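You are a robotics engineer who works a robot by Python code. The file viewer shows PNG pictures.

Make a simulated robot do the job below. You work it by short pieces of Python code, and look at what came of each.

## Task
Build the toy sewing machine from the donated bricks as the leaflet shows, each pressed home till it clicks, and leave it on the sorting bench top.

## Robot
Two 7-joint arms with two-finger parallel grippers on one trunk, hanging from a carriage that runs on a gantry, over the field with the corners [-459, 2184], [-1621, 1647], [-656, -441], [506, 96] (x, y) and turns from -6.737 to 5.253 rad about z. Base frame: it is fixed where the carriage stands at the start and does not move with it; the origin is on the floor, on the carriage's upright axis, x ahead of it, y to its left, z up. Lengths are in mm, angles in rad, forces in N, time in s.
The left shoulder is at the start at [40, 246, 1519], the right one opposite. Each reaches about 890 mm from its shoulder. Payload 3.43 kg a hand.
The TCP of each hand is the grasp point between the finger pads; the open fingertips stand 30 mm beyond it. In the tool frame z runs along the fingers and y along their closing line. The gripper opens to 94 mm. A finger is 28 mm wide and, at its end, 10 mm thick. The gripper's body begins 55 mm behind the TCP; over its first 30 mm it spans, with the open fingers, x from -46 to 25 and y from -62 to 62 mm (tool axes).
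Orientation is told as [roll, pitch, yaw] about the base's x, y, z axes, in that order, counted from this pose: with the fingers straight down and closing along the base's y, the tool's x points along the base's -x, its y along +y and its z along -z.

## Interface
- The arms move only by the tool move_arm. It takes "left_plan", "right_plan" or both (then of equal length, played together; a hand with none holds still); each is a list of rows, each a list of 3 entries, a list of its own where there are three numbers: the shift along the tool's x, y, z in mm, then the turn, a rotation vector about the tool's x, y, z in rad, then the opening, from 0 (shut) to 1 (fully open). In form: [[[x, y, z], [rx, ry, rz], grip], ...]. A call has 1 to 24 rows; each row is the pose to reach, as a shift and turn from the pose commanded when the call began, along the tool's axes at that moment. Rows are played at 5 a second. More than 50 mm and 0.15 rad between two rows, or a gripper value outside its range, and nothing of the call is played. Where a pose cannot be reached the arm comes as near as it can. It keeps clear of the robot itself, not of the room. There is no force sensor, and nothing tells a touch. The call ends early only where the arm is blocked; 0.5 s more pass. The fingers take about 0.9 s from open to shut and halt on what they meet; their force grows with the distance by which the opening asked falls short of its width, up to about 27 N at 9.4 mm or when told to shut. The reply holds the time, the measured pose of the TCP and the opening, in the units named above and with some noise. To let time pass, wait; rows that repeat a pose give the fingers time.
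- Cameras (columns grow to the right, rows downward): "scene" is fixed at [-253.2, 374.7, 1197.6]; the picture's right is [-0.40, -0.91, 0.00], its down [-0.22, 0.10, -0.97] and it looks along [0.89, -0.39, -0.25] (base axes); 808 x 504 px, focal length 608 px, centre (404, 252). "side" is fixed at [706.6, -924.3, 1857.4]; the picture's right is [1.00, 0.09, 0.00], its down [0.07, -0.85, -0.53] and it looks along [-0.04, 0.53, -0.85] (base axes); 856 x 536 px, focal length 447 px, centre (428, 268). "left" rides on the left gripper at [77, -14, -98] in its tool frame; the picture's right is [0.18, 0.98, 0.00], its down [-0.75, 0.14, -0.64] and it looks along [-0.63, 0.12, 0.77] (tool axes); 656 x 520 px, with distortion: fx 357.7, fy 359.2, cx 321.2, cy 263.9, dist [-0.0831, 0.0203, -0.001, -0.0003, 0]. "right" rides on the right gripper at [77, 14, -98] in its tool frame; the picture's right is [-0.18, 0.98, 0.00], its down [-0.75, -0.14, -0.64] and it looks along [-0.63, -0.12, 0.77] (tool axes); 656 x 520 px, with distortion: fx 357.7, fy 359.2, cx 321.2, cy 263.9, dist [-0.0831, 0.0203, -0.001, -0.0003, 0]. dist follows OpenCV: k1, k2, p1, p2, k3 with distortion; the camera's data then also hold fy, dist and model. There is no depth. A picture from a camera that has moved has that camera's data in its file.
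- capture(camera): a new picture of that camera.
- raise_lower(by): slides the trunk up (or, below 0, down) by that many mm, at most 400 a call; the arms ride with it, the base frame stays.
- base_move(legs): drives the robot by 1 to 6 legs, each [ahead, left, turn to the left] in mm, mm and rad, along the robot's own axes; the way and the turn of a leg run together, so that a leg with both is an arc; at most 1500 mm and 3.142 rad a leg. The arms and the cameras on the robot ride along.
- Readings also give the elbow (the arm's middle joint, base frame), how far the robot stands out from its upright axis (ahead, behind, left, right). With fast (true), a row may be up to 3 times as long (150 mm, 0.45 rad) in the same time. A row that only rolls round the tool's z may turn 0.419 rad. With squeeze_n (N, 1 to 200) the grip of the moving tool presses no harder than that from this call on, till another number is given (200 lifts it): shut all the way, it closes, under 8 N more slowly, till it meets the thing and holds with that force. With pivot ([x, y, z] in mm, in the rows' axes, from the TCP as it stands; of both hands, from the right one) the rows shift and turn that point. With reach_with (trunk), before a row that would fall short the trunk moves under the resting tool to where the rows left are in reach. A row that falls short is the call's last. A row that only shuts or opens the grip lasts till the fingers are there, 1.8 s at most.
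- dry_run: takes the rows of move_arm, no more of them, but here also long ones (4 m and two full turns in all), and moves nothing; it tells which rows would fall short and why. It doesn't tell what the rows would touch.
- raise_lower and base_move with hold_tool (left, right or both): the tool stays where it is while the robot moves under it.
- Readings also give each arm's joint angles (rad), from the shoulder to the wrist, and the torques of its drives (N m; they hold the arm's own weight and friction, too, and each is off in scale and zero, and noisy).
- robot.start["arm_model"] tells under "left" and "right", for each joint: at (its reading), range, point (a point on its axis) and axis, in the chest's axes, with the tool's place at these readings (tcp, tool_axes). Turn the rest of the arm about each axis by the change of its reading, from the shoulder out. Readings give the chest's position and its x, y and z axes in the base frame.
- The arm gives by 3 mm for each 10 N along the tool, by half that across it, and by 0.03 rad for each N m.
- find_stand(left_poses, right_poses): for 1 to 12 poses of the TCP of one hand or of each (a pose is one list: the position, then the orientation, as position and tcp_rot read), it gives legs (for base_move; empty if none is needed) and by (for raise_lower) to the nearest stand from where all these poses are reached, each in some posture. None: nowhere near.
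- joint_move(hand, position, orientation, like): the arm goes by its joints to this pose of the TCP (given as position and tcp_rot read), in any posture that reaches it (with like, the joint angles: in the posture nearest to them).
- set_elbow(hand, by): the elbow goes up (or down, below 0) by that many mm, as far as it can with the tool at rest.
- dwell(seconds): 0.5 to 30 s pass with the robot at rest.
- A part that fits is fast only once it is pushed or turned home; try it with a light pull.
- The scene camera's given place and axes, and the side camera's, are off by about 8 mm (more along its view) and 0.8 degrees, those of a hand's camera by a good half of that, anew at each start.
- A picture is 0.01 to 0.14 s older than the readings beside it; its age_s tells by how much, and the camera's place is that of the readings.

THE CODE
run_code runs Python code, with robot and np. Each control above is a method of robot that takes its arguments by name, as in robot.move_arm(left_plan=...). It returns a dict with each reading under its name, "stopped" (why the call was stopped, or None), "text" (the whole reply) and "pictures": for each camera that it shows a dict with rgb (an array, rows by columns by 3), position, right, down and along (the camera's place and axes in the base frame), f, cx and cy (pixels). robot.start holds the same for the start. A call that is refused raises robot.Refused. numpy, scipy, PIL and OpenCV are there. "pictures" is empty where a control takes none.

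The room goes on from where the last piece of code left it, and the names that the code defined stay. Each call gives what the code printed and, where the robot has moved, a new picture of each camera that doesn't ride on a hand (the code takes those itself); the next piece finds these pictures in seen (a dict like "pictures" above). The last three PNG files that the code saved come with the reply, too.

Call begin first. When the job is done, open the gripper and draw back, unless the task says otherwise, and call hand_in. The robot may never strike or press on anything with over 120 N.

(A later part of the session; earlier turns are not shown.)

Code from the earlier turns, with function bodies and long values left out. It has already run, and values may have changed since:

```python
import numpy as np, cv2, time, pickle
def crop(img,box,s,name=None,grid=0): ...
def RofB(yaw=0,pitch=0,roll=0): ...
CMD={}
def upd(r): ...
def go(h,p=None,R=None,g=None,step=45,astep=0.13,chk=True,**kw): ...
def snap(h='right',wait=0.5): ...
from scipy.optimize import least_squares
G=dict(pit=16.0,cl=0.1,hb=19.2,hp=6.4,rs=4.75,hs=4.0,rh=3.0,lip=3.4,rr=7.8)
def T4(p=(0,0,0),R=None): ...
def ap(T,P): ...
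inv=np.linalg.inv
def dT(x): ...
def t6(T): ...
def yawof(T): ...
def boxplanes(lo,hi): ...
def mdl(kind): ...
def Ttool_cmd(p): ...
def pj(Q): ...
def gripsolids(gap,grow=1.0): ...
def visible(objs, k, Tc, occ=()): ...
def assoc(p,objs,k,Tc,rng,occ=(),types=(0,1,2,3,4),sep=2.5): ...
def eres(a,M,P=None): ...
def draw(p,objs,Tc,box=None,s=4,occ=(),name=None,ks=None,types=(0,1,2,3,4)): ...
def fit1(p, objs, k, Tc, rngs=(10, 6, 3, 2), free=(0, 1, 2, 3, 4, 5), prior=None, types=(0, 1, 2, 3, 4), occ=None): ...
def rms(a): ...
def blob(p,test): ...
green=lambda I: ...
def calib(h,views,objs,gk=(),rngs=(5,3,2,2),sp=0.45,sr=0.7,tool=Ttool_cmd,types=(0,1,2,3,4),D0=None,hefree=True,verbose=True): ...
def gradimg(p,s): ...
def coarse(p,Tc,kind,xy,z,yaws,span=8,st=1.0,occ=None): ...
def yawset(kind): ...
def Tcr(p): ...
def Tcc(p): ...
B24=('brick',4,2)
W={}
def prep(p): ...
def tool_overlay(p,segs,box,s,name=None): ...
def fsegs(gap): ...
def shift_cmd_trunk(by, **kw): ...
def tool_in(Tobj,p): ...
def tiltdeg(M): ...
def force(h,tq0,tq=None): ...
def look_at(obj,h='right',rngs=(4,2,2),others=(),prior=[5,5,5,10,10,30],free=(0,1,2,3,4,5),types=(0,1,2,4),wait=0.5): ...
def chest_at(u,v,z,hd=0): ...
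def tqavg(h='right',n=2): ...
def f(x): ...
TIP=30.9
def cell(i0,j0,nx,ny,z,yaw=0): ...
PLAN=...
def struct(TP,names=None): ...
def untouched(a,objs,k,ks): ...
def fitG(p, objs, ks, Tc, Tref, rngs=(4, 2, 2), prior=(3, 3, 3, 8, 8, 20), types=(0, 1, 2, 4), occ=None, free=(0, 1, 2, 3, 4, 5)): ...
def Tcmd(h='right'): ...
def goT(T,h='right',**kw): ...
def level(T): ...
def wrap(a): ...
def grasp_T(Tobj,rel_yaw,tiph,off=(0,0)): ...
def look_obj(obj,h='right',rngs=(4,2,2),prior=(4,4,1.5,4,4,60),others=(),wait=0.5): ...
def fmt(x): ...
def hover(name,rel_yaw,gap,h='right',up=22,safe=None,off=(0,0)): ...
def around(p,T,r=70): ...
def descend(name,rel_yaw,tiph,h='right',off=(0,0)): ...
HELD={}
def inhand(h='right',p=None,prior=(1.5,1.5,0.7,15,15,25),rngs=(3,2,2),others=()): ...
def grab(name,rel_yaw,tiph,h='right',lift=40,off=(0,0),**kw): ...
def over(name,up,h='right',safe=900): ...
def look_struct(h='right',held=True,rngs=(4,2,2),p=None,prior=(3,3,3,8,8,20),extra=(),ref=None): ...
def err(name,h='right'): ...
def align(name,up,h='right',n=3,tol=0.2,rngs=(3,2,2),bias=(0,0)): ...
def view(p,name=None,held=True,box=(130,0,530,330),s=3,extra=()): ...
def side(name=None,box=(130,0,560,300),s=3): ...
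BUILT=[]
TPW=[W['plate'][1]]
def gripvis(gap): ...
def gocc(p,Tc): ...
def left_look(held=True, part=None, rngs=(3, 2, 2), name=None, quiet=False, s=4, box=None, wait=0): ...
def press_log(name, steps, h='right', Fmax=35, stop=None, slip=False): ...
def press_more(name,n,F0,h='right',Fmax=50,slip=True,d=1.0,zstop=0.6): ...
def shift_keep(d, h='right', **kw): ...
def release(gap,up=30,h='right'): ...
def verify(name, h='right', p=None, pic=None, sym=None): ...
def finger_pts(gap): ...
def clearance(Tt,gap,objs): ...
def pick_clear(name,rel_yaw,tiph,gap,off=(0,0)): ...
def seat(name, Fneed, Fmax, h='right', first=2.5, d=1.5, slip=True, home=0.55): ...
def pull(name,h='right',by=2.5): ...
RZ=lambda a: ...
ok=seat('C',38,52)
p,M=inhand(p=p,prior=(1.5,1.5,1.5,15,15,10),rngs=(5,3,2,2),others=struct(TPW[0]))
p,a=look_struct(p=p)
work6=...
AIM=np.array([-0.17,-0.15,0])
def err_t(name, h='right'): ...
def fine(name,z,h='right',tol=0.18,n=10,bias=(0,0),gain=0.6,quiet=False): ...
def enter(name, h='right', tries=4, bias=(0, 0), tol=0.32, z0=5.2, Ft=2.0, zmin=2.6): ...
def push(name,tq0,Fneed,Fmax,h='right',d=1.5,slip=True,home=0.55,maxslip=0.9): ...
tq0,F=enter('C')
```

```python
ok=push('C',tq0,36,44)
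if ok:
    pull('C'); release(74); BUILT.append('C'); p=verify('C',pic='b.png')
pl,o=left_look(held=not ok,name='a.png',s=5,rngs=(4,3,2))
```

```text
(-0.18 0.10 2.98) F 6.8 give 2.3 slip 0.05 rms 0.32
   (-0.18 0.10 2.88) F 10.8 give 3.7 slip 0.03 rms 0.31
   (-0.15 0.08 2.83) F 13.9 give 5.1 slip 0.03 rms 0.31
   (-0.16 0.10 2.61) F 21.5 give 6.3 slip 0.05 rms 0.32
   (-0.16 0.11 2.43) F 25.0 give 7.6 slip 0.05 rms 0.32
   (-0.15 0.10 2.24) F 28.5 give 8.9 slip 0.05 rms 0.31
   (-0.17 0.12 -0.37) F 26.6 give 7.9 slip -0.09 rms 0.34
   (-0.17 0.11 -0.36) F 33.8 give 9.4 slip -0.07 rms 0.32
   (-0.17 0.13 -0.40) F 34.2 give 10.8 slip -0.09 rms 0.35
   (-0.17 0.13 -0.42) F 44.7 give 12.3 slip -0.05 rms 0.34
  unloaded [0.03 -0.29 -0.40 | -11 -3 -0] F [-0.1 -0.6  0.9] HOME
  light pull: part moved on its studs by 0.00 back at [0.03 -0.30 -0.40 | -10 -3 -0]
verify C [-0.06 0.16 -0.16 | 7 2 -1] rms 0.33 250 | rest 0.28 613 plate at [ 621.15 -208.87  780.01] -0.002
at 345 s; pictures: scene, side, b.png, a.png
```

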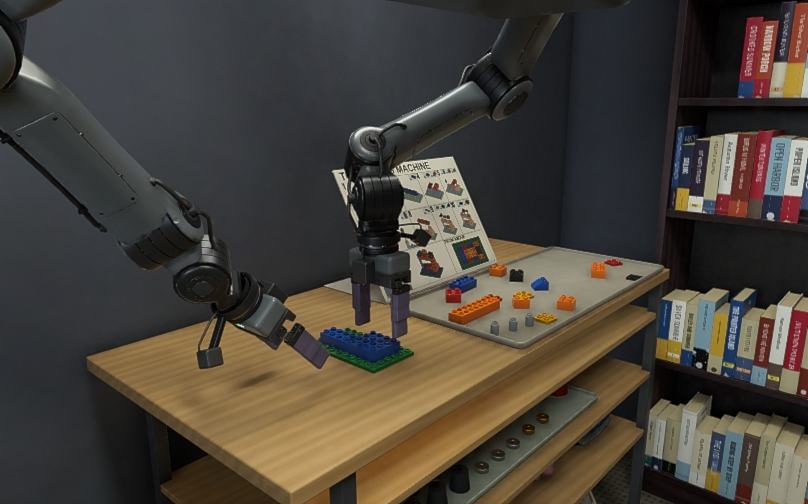

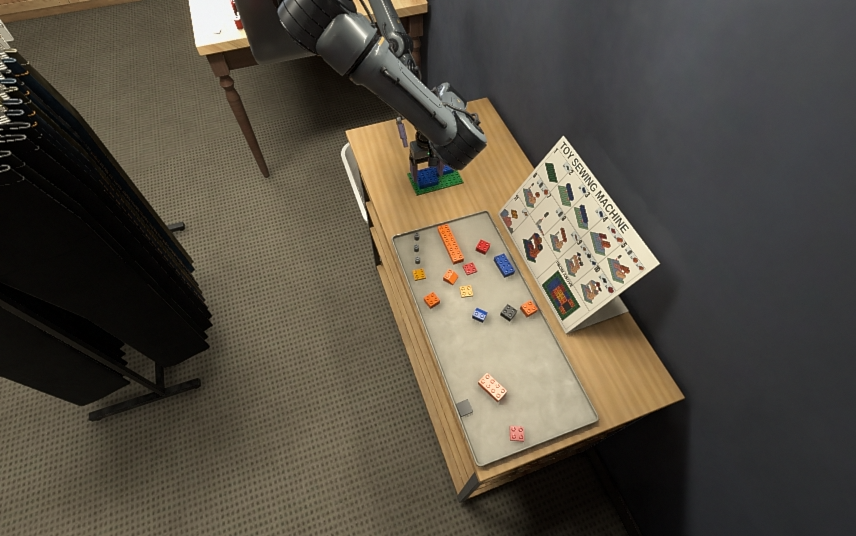

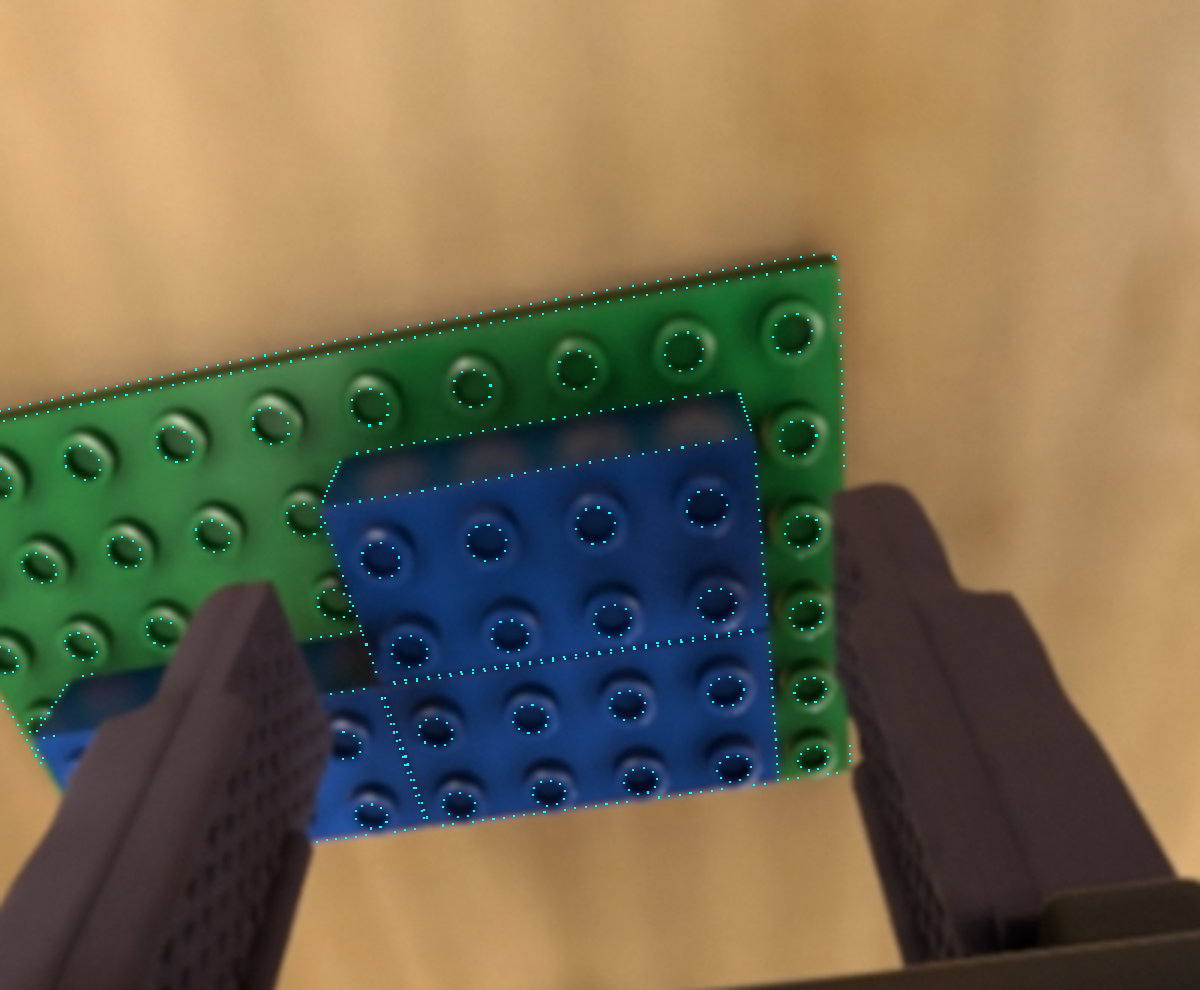

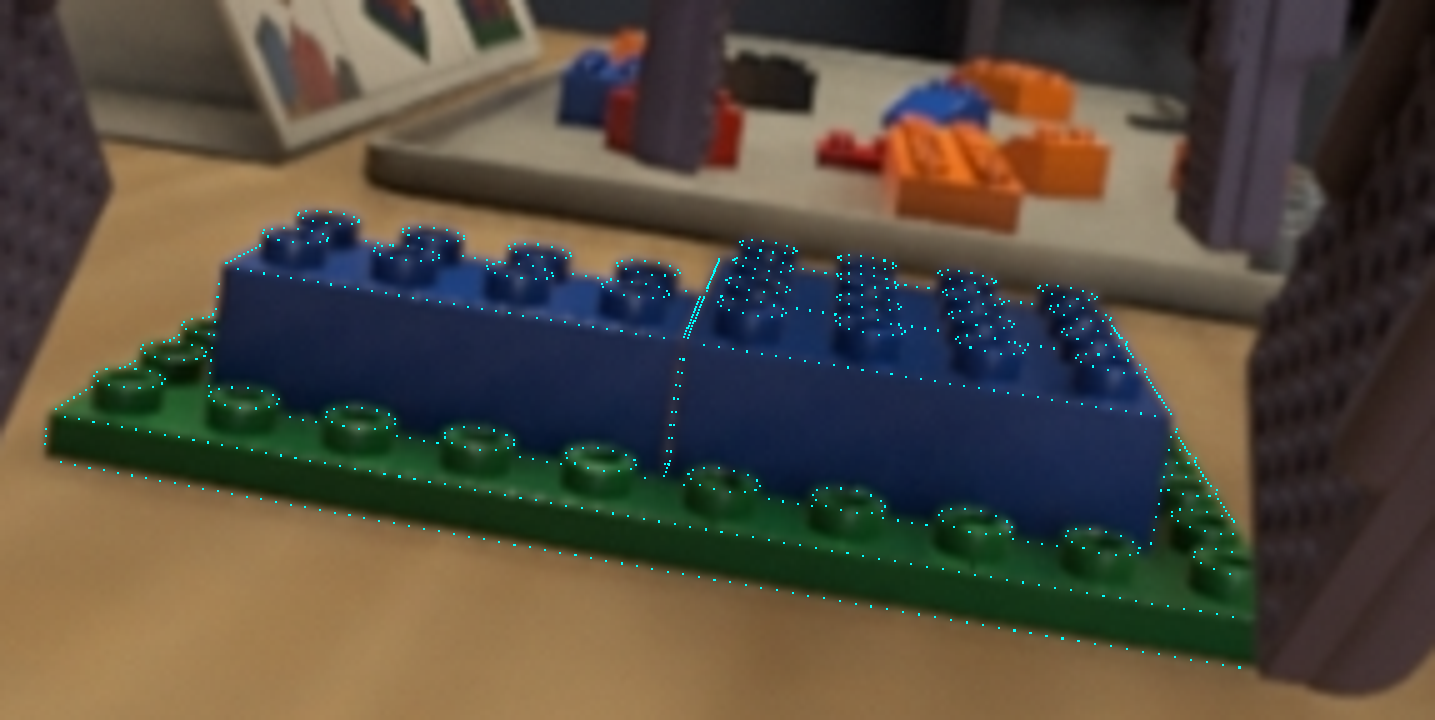

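```python
p=hover('blu3',np.pi,38)
p=descend('blu3',np.pi,20.6)
draw(p,[W['blu3']],Tcc(p),box=around(p,W['blu3'][1],100),s=4,occ=gocc(p,Tcc(p)),name='a.png',types=(0,1,2,4))
e=t6(inv(grasp_T(level(W['blu3'][1]),np.pi,20.6))@Tcmd())
if abs(e[2])>0.3:
    go('right',CMD['right'][0]+[0,0,e[2]],chk=False); p,T,a=look_obj(W['blu3'],rngs=(3,2,2),prior=(2,2,1.0,4,4,30)); W['blu3']=(B24,T); print(fmt(t6(inv(grasp_T(level(T),np.pi,20.6))@Tcmd())))
p=grab('blu3',np.pi,20.6,lift=12)
draw(p,[(B24,Tcmd()@HELD['M'])],Tcc(p),box=around(p,Tcmd()@HELD['M'],100),s=4,occ=gocc(p,Tcc(p)),name='b.png',types=(0,1,2,4))
```

```text
hover blu3 [ 685.78 -589.51  782.78] -1.506 moved [-0.08 -0.76 -0.52 | 2 -3 -28] rms 0.4 211
at grasp: tool off by [-0.13 -0.42 0.18 | 0 0 3] rms 0.34 161
in hand vs ideal [-0.07 0.20 -0.10 | 7 -2 0] rms 0.32 110 gap 24.6
at 355 s; pictures: scene, side, a.png, b.png
```

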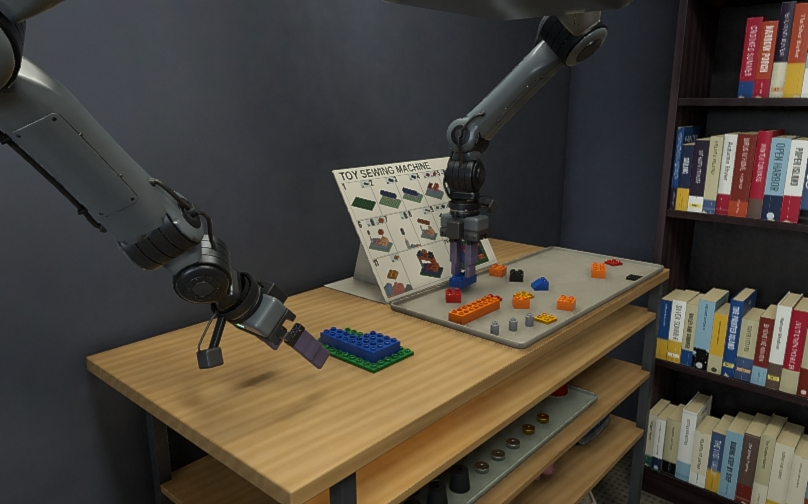

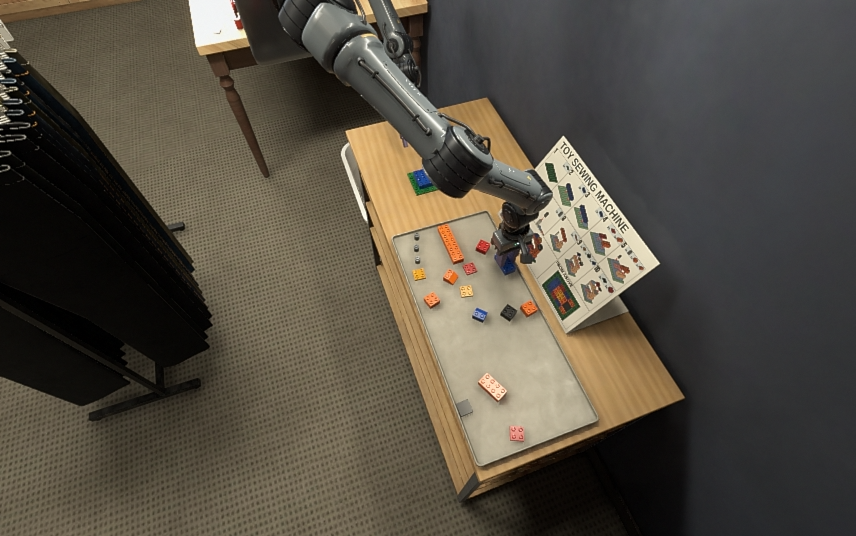

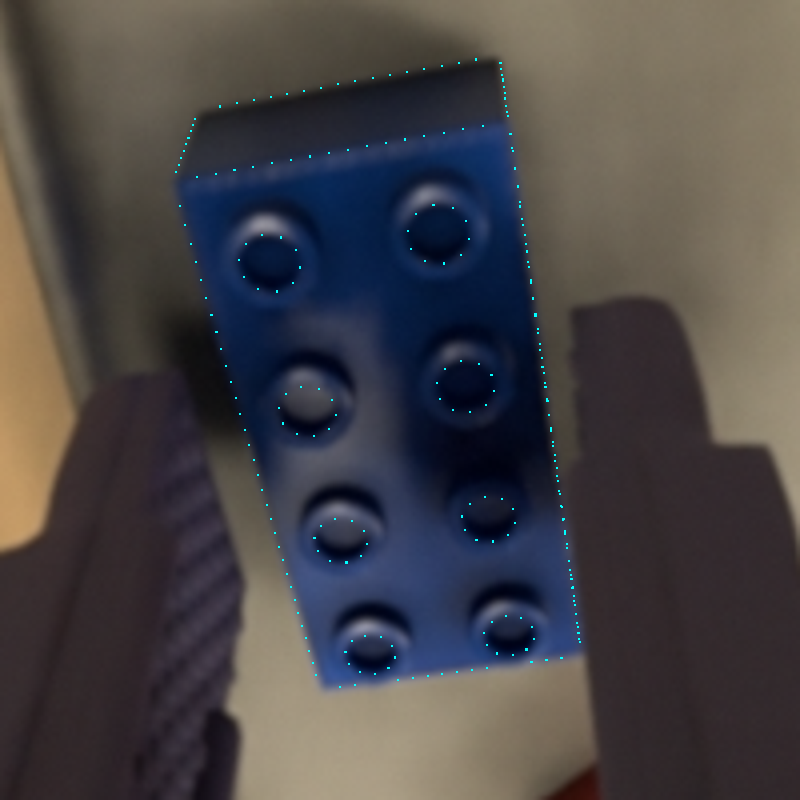

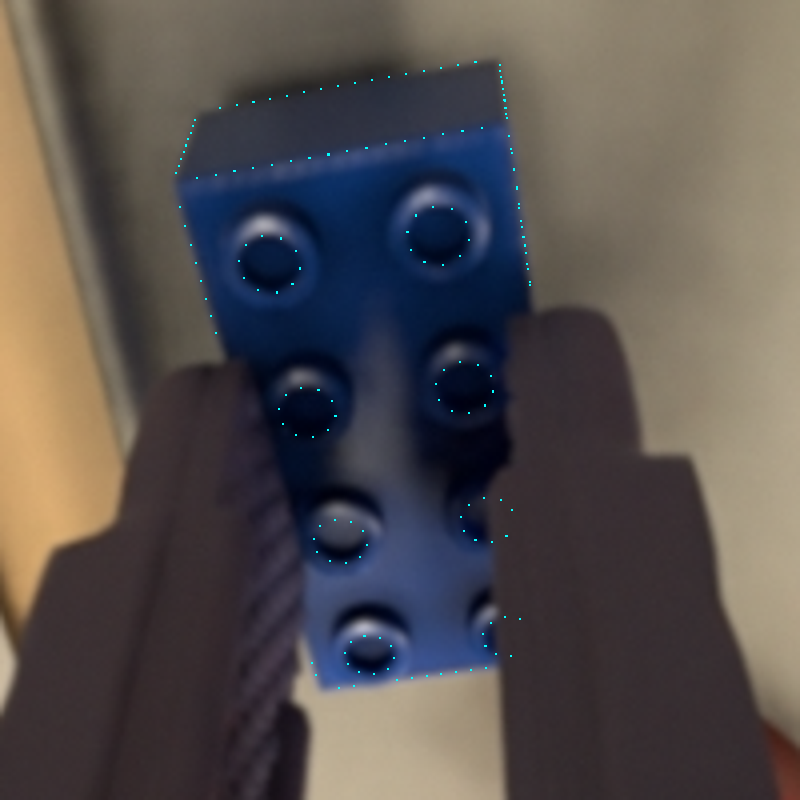

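```python
def gripvis(gap):
    h=gap/2+0.5
    return [boxplanes((-15,h-0.6,-60),(15,h+10.5,31.3)),boxplanes((-15,-h-10.5,-60),(15,-h+0.6,31.3)),
            boxplanes((-16,h-2,-60),(16,h+17,9)),boxplanes((-16,-h-17,-60),(16,-h+2,9)),boxplanes((-46,-66,-120),(25,66,-50))]
W.pop('blu3'); HELD['sym']=RZ(np.pi)
over('D',32)
p,a=look_struct(rngs=(6,3,2)); p,M=inhand(p=p,prior=(1.0,1.0,0.5,4,4,10),others=struct(TPW[0])); HELD['M']=M
p=align('D',27,bias=(1.2,-1.2),n=1)
p=fine('D',25,bias=(1.2,-1.2),tol=0.4)
p=fine('D',8,bias=(0.9,-0.9),tol=0.5)
view(p,'b.png'); pl,o=left_look(name='a.png',s=5,rngs=(4,3,2))
```

```text
in hand vs ideal [-0.20 0.30 -0.32 | 7 2 1] rms 0.35 97 gap 24.6
 align [-0.14 0.48 32.68 | 7 1 3] rms 0.44 440
 align [-0.80 0.95 26.65 | -1 -3 3] rms 0.49 434
 fine (-0.49 0.31 1.64) (-0.28 0.18 -0.12) | [-1.09 1.17 24.88 | -2 -3 3] rms 0.49
 fine (0.06 -0.15 16.97) (0.24 -0.20 -0.42) | [-1.31 1.25 7.58 | -3 -3 3] rms 0.5
 side view: part differs by [-0.69 0.00 0.07 | 1 17 -0] rms 0.84 95 | struct rms 0.52 973
at 365 s; pictures: scene, side, b.png, a.png
```

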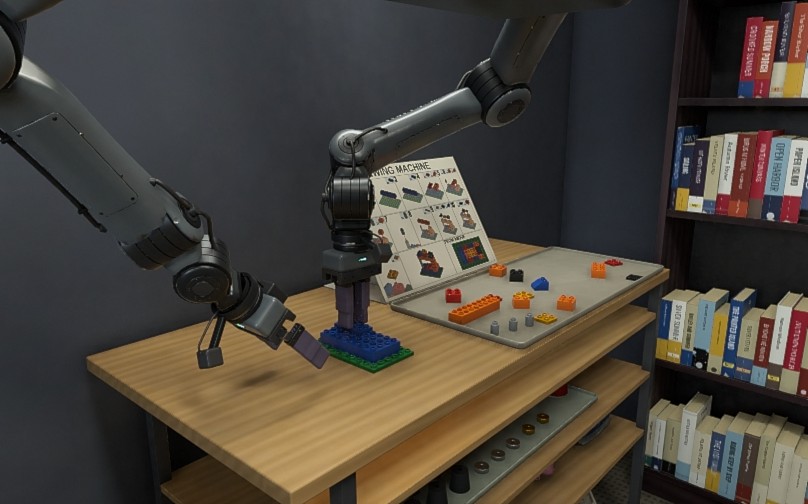

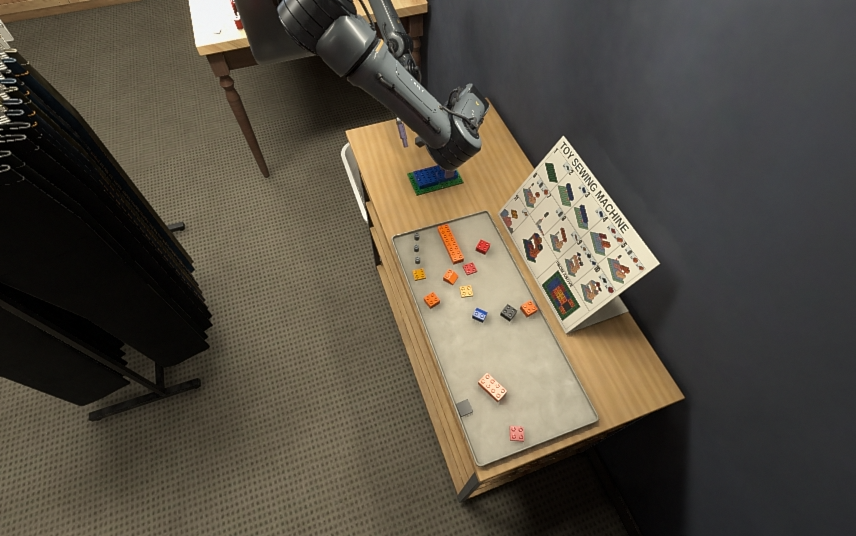

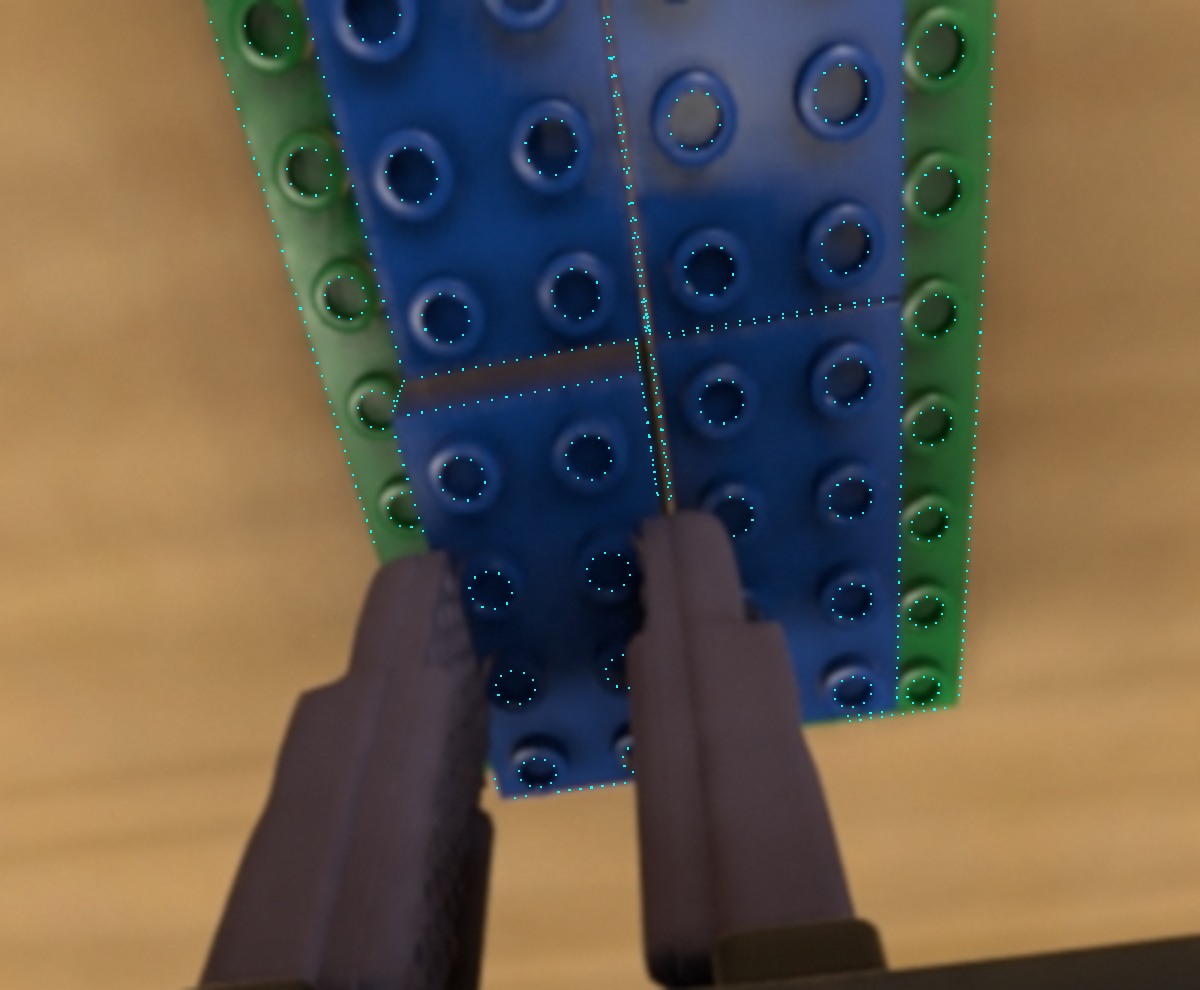

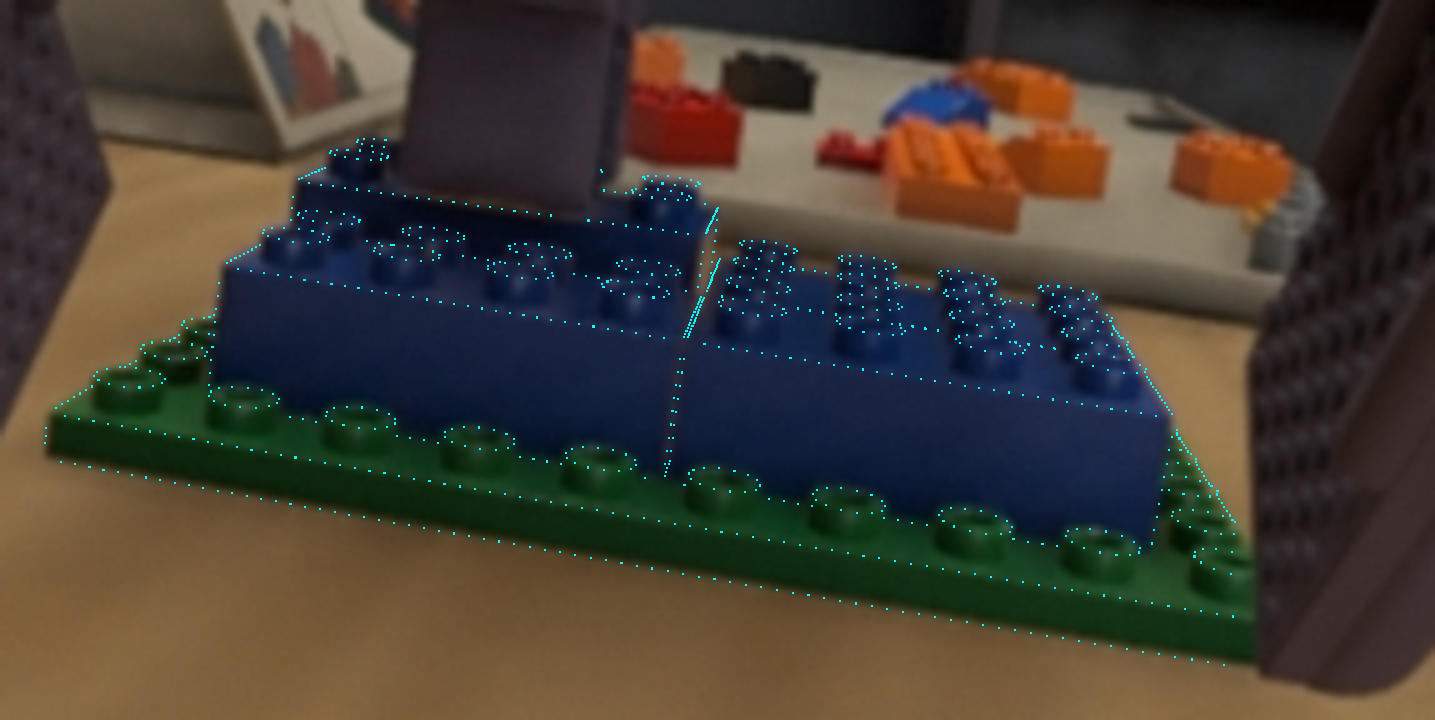

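```python
work7=r'''
def all_edges(objs,Tc,occ):
    U=[];Tn_=[];Wd=[];Wt=[]
    for k in range(len(objs)):
        idx,P,Tn,Y=visible(objs,k,Tc,occ); s=Y<3
        if not s.any(): continue
        M=inv(Tc)@objs[k][1]; uv=pj(ap(M,P[s])); t=pj(ap(M,P[s]+.2*Tn[s]))-uv; t/=np.linalg.norm(t,axis=1)[:,None]+1e-9
        U.append(uv); Tn_.append(t); Wd.append(ap(objs[k][1],P[s])); Wt.append(Tn[s]@objs[k][1][:3,:3].T)
    return [np.vstack(x) for x in (U,Tn_,Wd,Wt)]
def lonely(a,T,Tc,E,sep=4.0):
    U,t,Wd,Wt=E; Wp=ap(T,a['P']); uv=pj(ap(inv(Tc),Wp)); n=a['n']; tt=np.c_[n[:,1],-n[:,0]]
    D=U[None]-uv[:,None]; dn=np.abs(np.einsum('ijk,ik->ij',D,n)); dt=np.abs(np.einsum('ijk,ik->ij',D,tt)); par=np.abs(tt@t.T)>0.85
    d3=np.linalg.norm(np.cross(Wp[:,None]-Wd[None],Wt[None]),axis=2)>2.5
    ok=~((dn<sep)&(dt<3.5)&par&d3).any(1)
    return {kk:v[ok] for kk,v in a.items()}
def fitG(p,objs,ks,Tc,Tref,rngs=(4,2,2),prior=(3,3,3,8,8,20),types=(0,1,2,4),occ=None,free=(0,1,2,3,4,5)):
    occ=gocc(p,Tc) if occ is None else occ; Ci=inv(Tc); x=np.zeros(6); prior=np.array(prior,float); Ri=inv(Tref); free=list(free); E=None
    for rng in rngs:
        Dm=Tref@dT(x)@Ri; oo=[(k,Dm@T) if i in ks else (k,T) for i,(k,T) in enumerate(objs)]
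        A=[]; E=all_edges(oo,Tc,occ)
        for k in ks:
            a=assoc(p,oo,k,Tc,rng,occ,types)
            if a is None or not len(a['w']): continue
            a=lonely(a,oo[k][1],Tc,E,max(4.0,rng+1)); a=untouched(a,oo,k,range(len(oo))); a['P']=ap(Ri@objs[k][1],a['P']); A.append(a)
        if not A: return None,None
        a={kk:np.concatenate([b[kk] for b in A]) for kk in A[0]}
        if len(a['w'])<3: return None,None
        def f(y):
            xx=x.copy(); xx[free]=y
            return np.r_[eres(a,Ci@Tref@dT(xx))*a['w']/max(0.3,rng/6),y/prior[free]]
        s=least_squares(f,x[free],loss='soft_l1' if rng>3 else 'cauchy',x_scale=np.array([1,1,1,20,20,20.])[free]); x[free]=s.x
    a['e']=eres(a,Ci@Tref@dT(x))
    return Tref@dT(x),a
'''
open('work7.py','w').write(work7); exec(work7)
t=time.time()
for i in range(3):
    p,a=look_struct(p=p,rngs=(4,3,2)); print(fmt(err('D')),rms(a),len(a['w']),TPW[0][:3,2]*1000)
print(time.time()-t)
view(p,'b.png')
```

```text
[-1.32 1.25 7.58 | -3 -2 3] 0.46 413 [ -4.92  -6.62 999.97]
[-1.32 1.25 7.57 | -3 -3 3] 0.46 412 [ -5.04  -6.56 999.97]
[-1.32 1.25 7.57 | -3 -3 3] 0.46 412 [ -5.12  -6.57 999.97]
2.3591957092285156
at 365 s; pictures: b.png
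```

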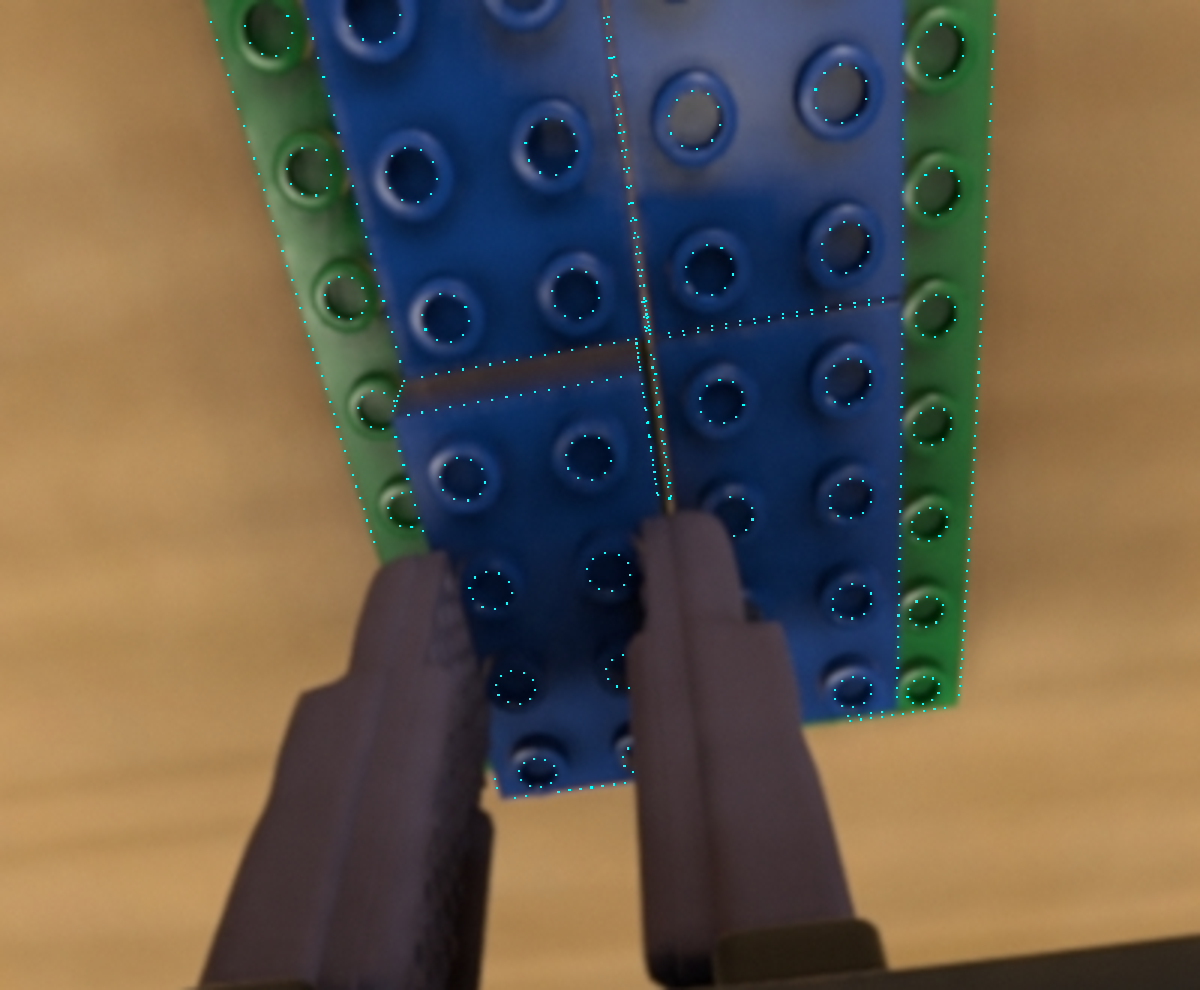

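```python
objs=struct(TPW[0])+[(B24,Tcmd()@HELD['M'])]; Tref=TPW[0]@PLAN['D'][1]
for ks,ty in [([0],(0,1,2,4)),([0],(0,1,2)),([0],(3,4)),([1,2,3],(0,1,2,4)),([1,2,3],(3,4)),([0,1,2,3],(0,1,2,3,4)),([0,1,2,3],(3,4))]:
    T,a=fitG(p,objs,ks,Tcc(p),Tref,rngs=(4,3,2,2),types=ty); print(ks,ty,fmt(t6(inv(Tref)@T)),rms(a),len(a['w']))
crop(p,(180,0,300,140),8,'a.png')
```

```text
[0] (0, 1, 2, 4) [-0.20 -0.09 0.63 | -5 1 0] 0.48 197
[0] (0, 1, 2) [-1.11 -0.18 0.62 | -0 -11 -4] 0.41 96
[0] (3, 4) [-0.20 -0.07 0.83 | -16 4 -1] 0.68 199
[1, 2, 3] (0, 1, 2, 4) [0.07 -0.07 -0.07 | -9 1 1] 0.44 231
[1, 2, 3] (3, 4) [-0.12 0.12 -0.03 | -0 3 -1] 0.62 308
[0, 1, 2, 3] (0, 1, 2, 3, 4) [-0.05 -0.01 0.16 | -3 0 -0] 0.56 679
[0, 1, 2, 3] (3, 4) [-0.19 -0.13 0.60 | -12 3 -1] 0.67 503
at 365 s; pictures: a.png
```

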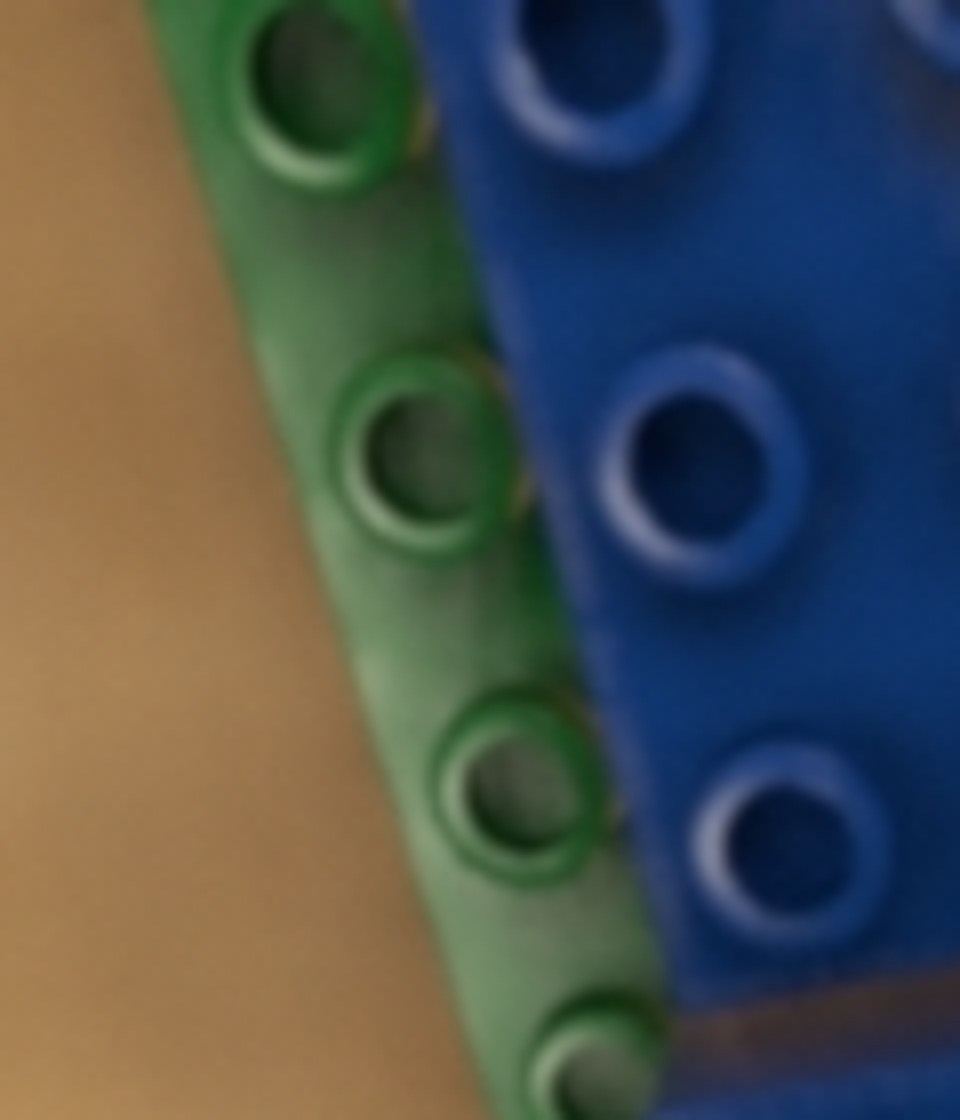

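```python
tq0,F=enter('D')
print(fmt(err('D')))
p=snap(); view(p,'b.png'); pl,o=left_look(name='a.png',s=5,rngs=(4,3,2))
```

```text
fine (1.22 -1.22 2.30) (0.50 -0.38 0.32) (0.52 -0.51 0.36) (-0.21 0.31 0.31) (-0.14 0.27 0.32) (-0.15 0.25 0.29) (0.58 -0.53 0.26) (-0.20 0.28 0.25) (-0.13 0.25 0.22) (0.61 -0.56 0.17) (-0.16 0.27 0.17) | [-0.01 -0.12 5.37 | -1 -3 3] rms 0.5
 down (-0.09 0.21 5.35 F0.2) (-0.14 0.29 4.24 F-0.1) (0.06 -0.02 3.49 F1.0) (0.07 -0.01 3.41 F3.4)
[-0.24 0.16 3.41 | -2 -3 1]
 side view: part differs by [-1.40 0.01 0.62 | -0 -9 0] rms 0.73 83 | struct rms 0.5 807
at 379 s; pictures: scene, side, b.png, a.png
```

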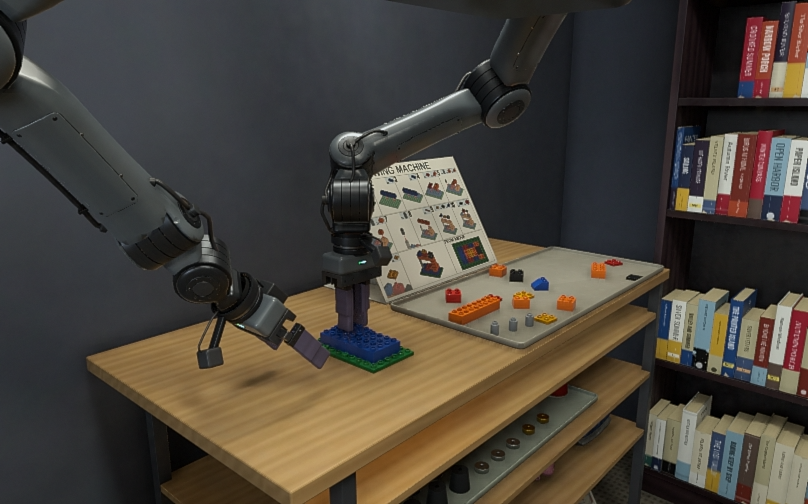

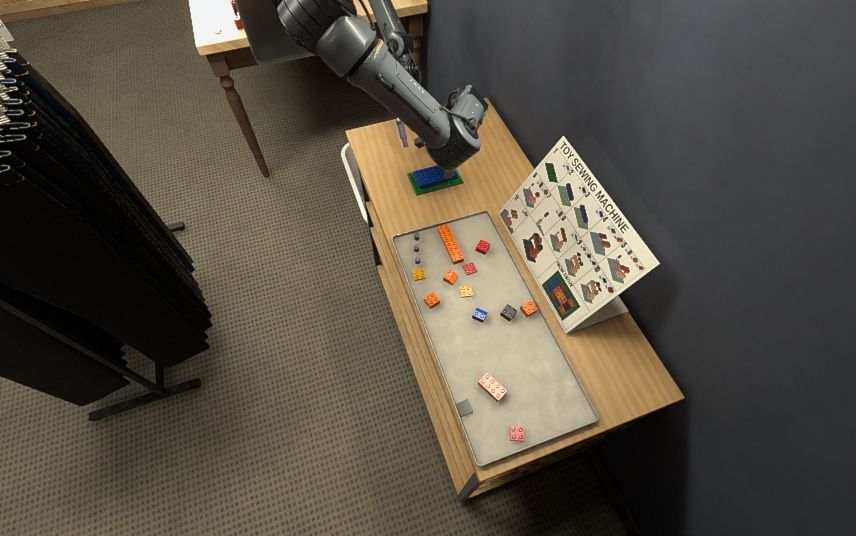

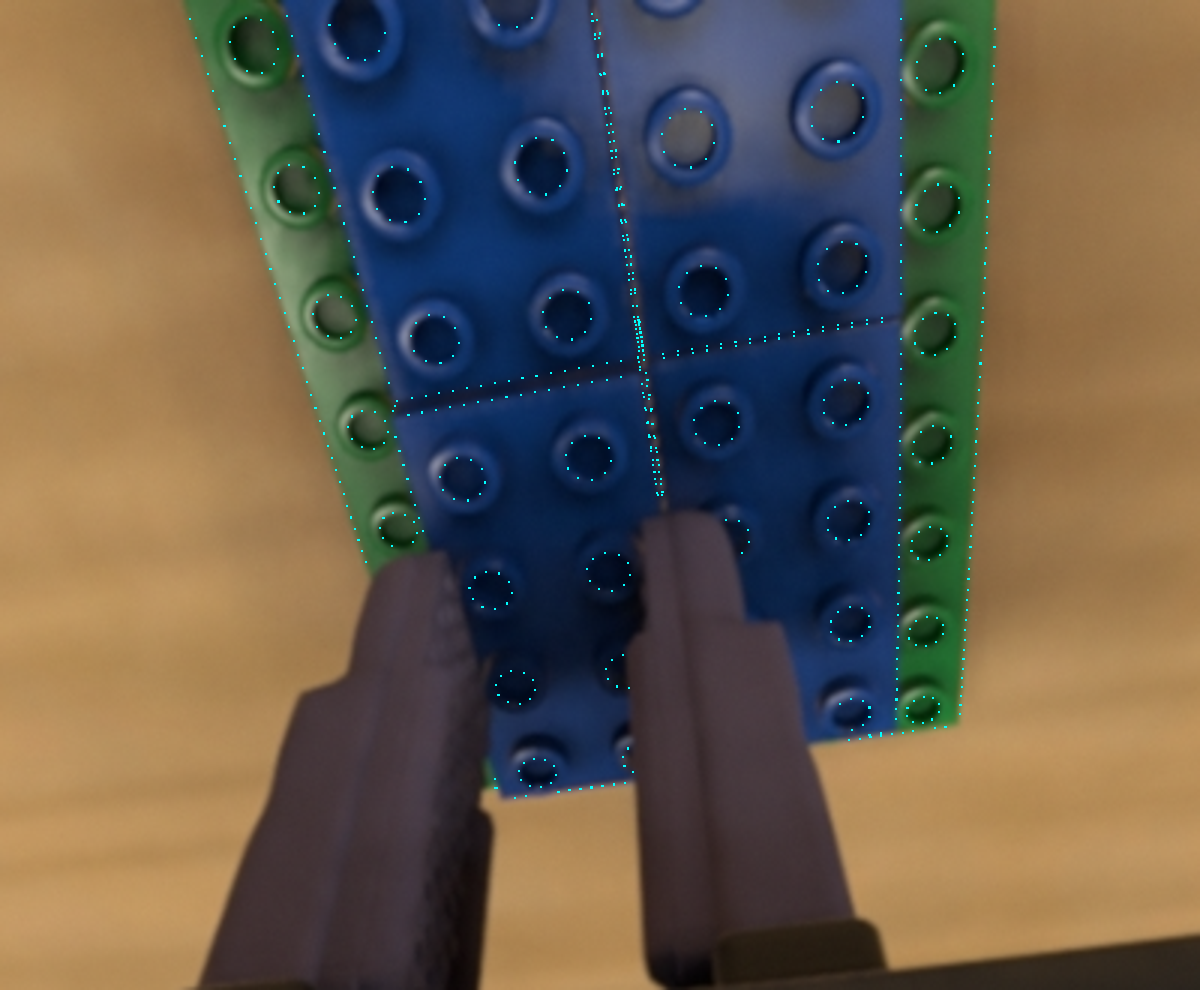

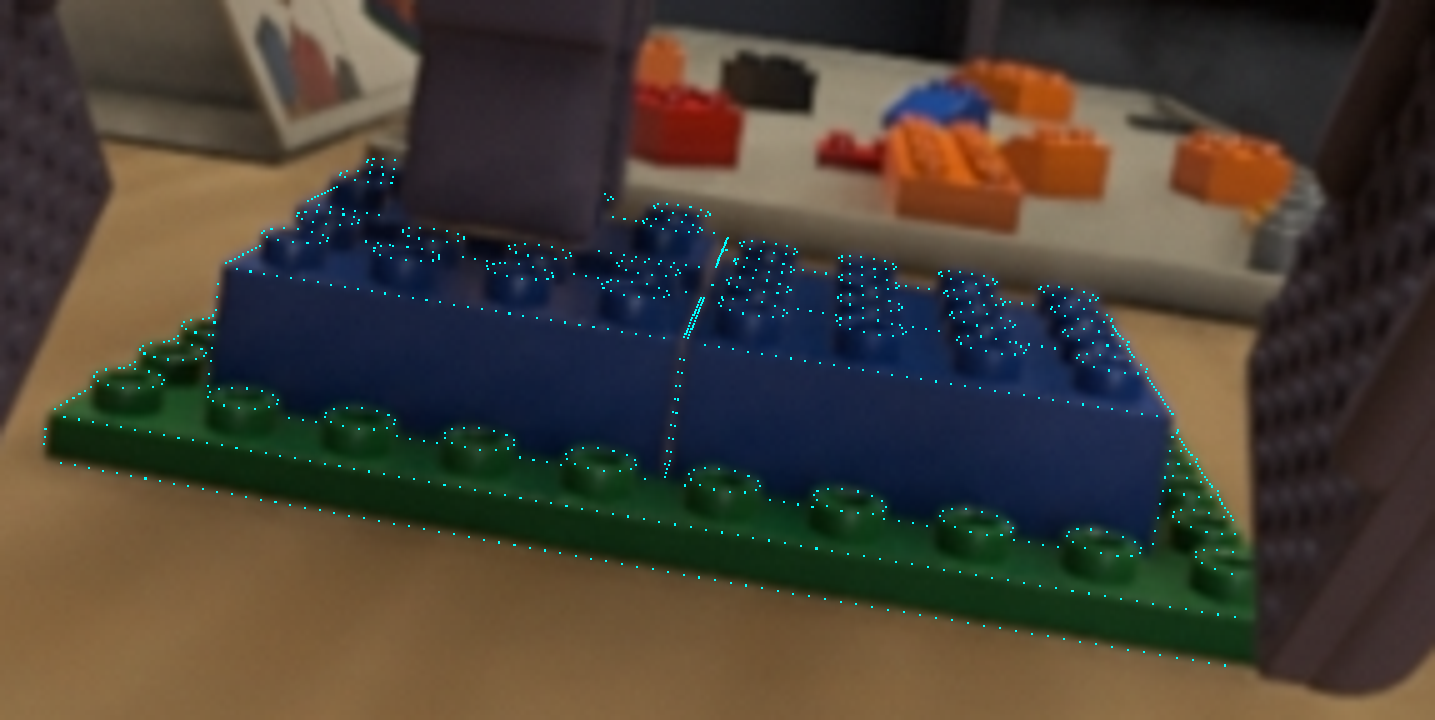

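```python
work8=r'''
def top_T(name,yaw,off=(0,0),up=0):
    kind,T=PLAN[name]; m=mdl(kind); ht=m['h']+(G['hs'] if m['studs'] else 0)
    return TPW[0]@T4(T[:3,3]+[off[0],off[1],ht+TIP+up],RofB(yaw))
def top_err(name,yaw,off,h='right'): return TPW[0][:3,:3].T@(CMD[h][0]-top_T(name,yaw,off)[:3,3])
def top_press(name,yaw,gap,Fneed,Fmax,off=(0,0),h='right',start=6.5,zpart=3.3,home=0.55,d=1.5):
    kind,T=PLAN[name]; ex=lambda z:[] if name in BUILT else [(kind,T4((0,0,max(0,min(z,zpart))))@T)]
    goT(top_T(name,yaw,off,start+6),h,step=15); go(h,g=gap/94); upd(robot.dwell(seconds=0.6))
    p,a=look_struct(h,held=False,extra=ex(9),rngs=(5,3,2))
    goT(top_T(name,yaw,off,start),h,step=6); p,a=look_struct(h,held=False,extra=ex(9),rngs=(3,2))
    e=top_err(name,yaw,off,h); print(' top start (%.2f %.2f %.2f)'%tuple(e),'gap',p['gap'],'rms',rms(a)); tq0=tqavg(h,2); z0=TPW[0][2,3]; nz=TPW[0][:3,2].copy(); ok=False
    for i in range(30):
        go(h,CMD[h][0]-nz*d,None,chk=False)
        p,a=look_struct(h,held=False,extra=ex(e[2]),rngs=(8,4,2)); F=force(h,tq0); e=top_err(name,yaw,off,h); over_=z0-TPW[0][2,3]
        print('   (%.2f %.2f %.2f)'%tuple(e),'F %.1f give %.1f'%(F[2],over_),'rms',rms(a))
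        if e[2]<home and F[2]>=Fneed: ok=True; break
        if F[2]>Fmax or over_*3.3>Fmax+8: break
    shift_keep([0,0,max(0,over_)],h,step=4); go(h,CMD[h][0]+[0,0,5],None,step=3,chk=False); go(h,CMD[h][0]+[0,0,15],None,chk=False)
    print('  HOME' if ok else '  NOT HOME'); return ok
def nudge(name,tq0,Fn=9,h='right',n=4):
    nz=TPW[0][:3,2].copy(); F=force(h,tq0); z0=TPW[0][2,3]+max(F[2],0)/3.4
    for i in range(n):
        go(h,CMD[h][0]-nz*1.0,None,chk=False); p,a=look_struct(h,rngs=(4,2)); F=force(h,tq0); print('   (%.2f %.2f %.2f)'%tuple(err_t(name,h)),'F %.1f'%F[2])
        if F[2]>Fn: break
    shift_keep([0,0,max(0,z0-TPW[0][2,3]-0.4)],h,step=4)
'''
open('work8.py','w').write(work8); exec(work8)
nudge('D',tq0,7)
release(31,up=14)
p,a=look_struct(held=False,extra=[(B24,T4((0,0,3.3))@PLAN['D'][1])]); 
objs=struct(TPW[0])+[(B24,TPW[0]@T4((0,0,3.3))@PLAN['D'][1])]
T2,b=fitG(p,objs,[4],Tcc(p),objs[4][1],rngs=(3,2,2),prior=(0.5,0.5,1,10,10,10)); print('D now',fmt(t6(inv(TPW[0]@PLAN['D'][1])@T2)),rms(b))
view(p,'b.png',held=False,extra=[(B24,inv(TPW[0])@T2)]); side('a.png')
```

```text
(0.08 -0.01 3.25) F 7.0
D now [0.07 -0.12 3.50 | -2 -2 0] 0.27
at 384 s; pictures: scene, side, b.png, a.png
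```

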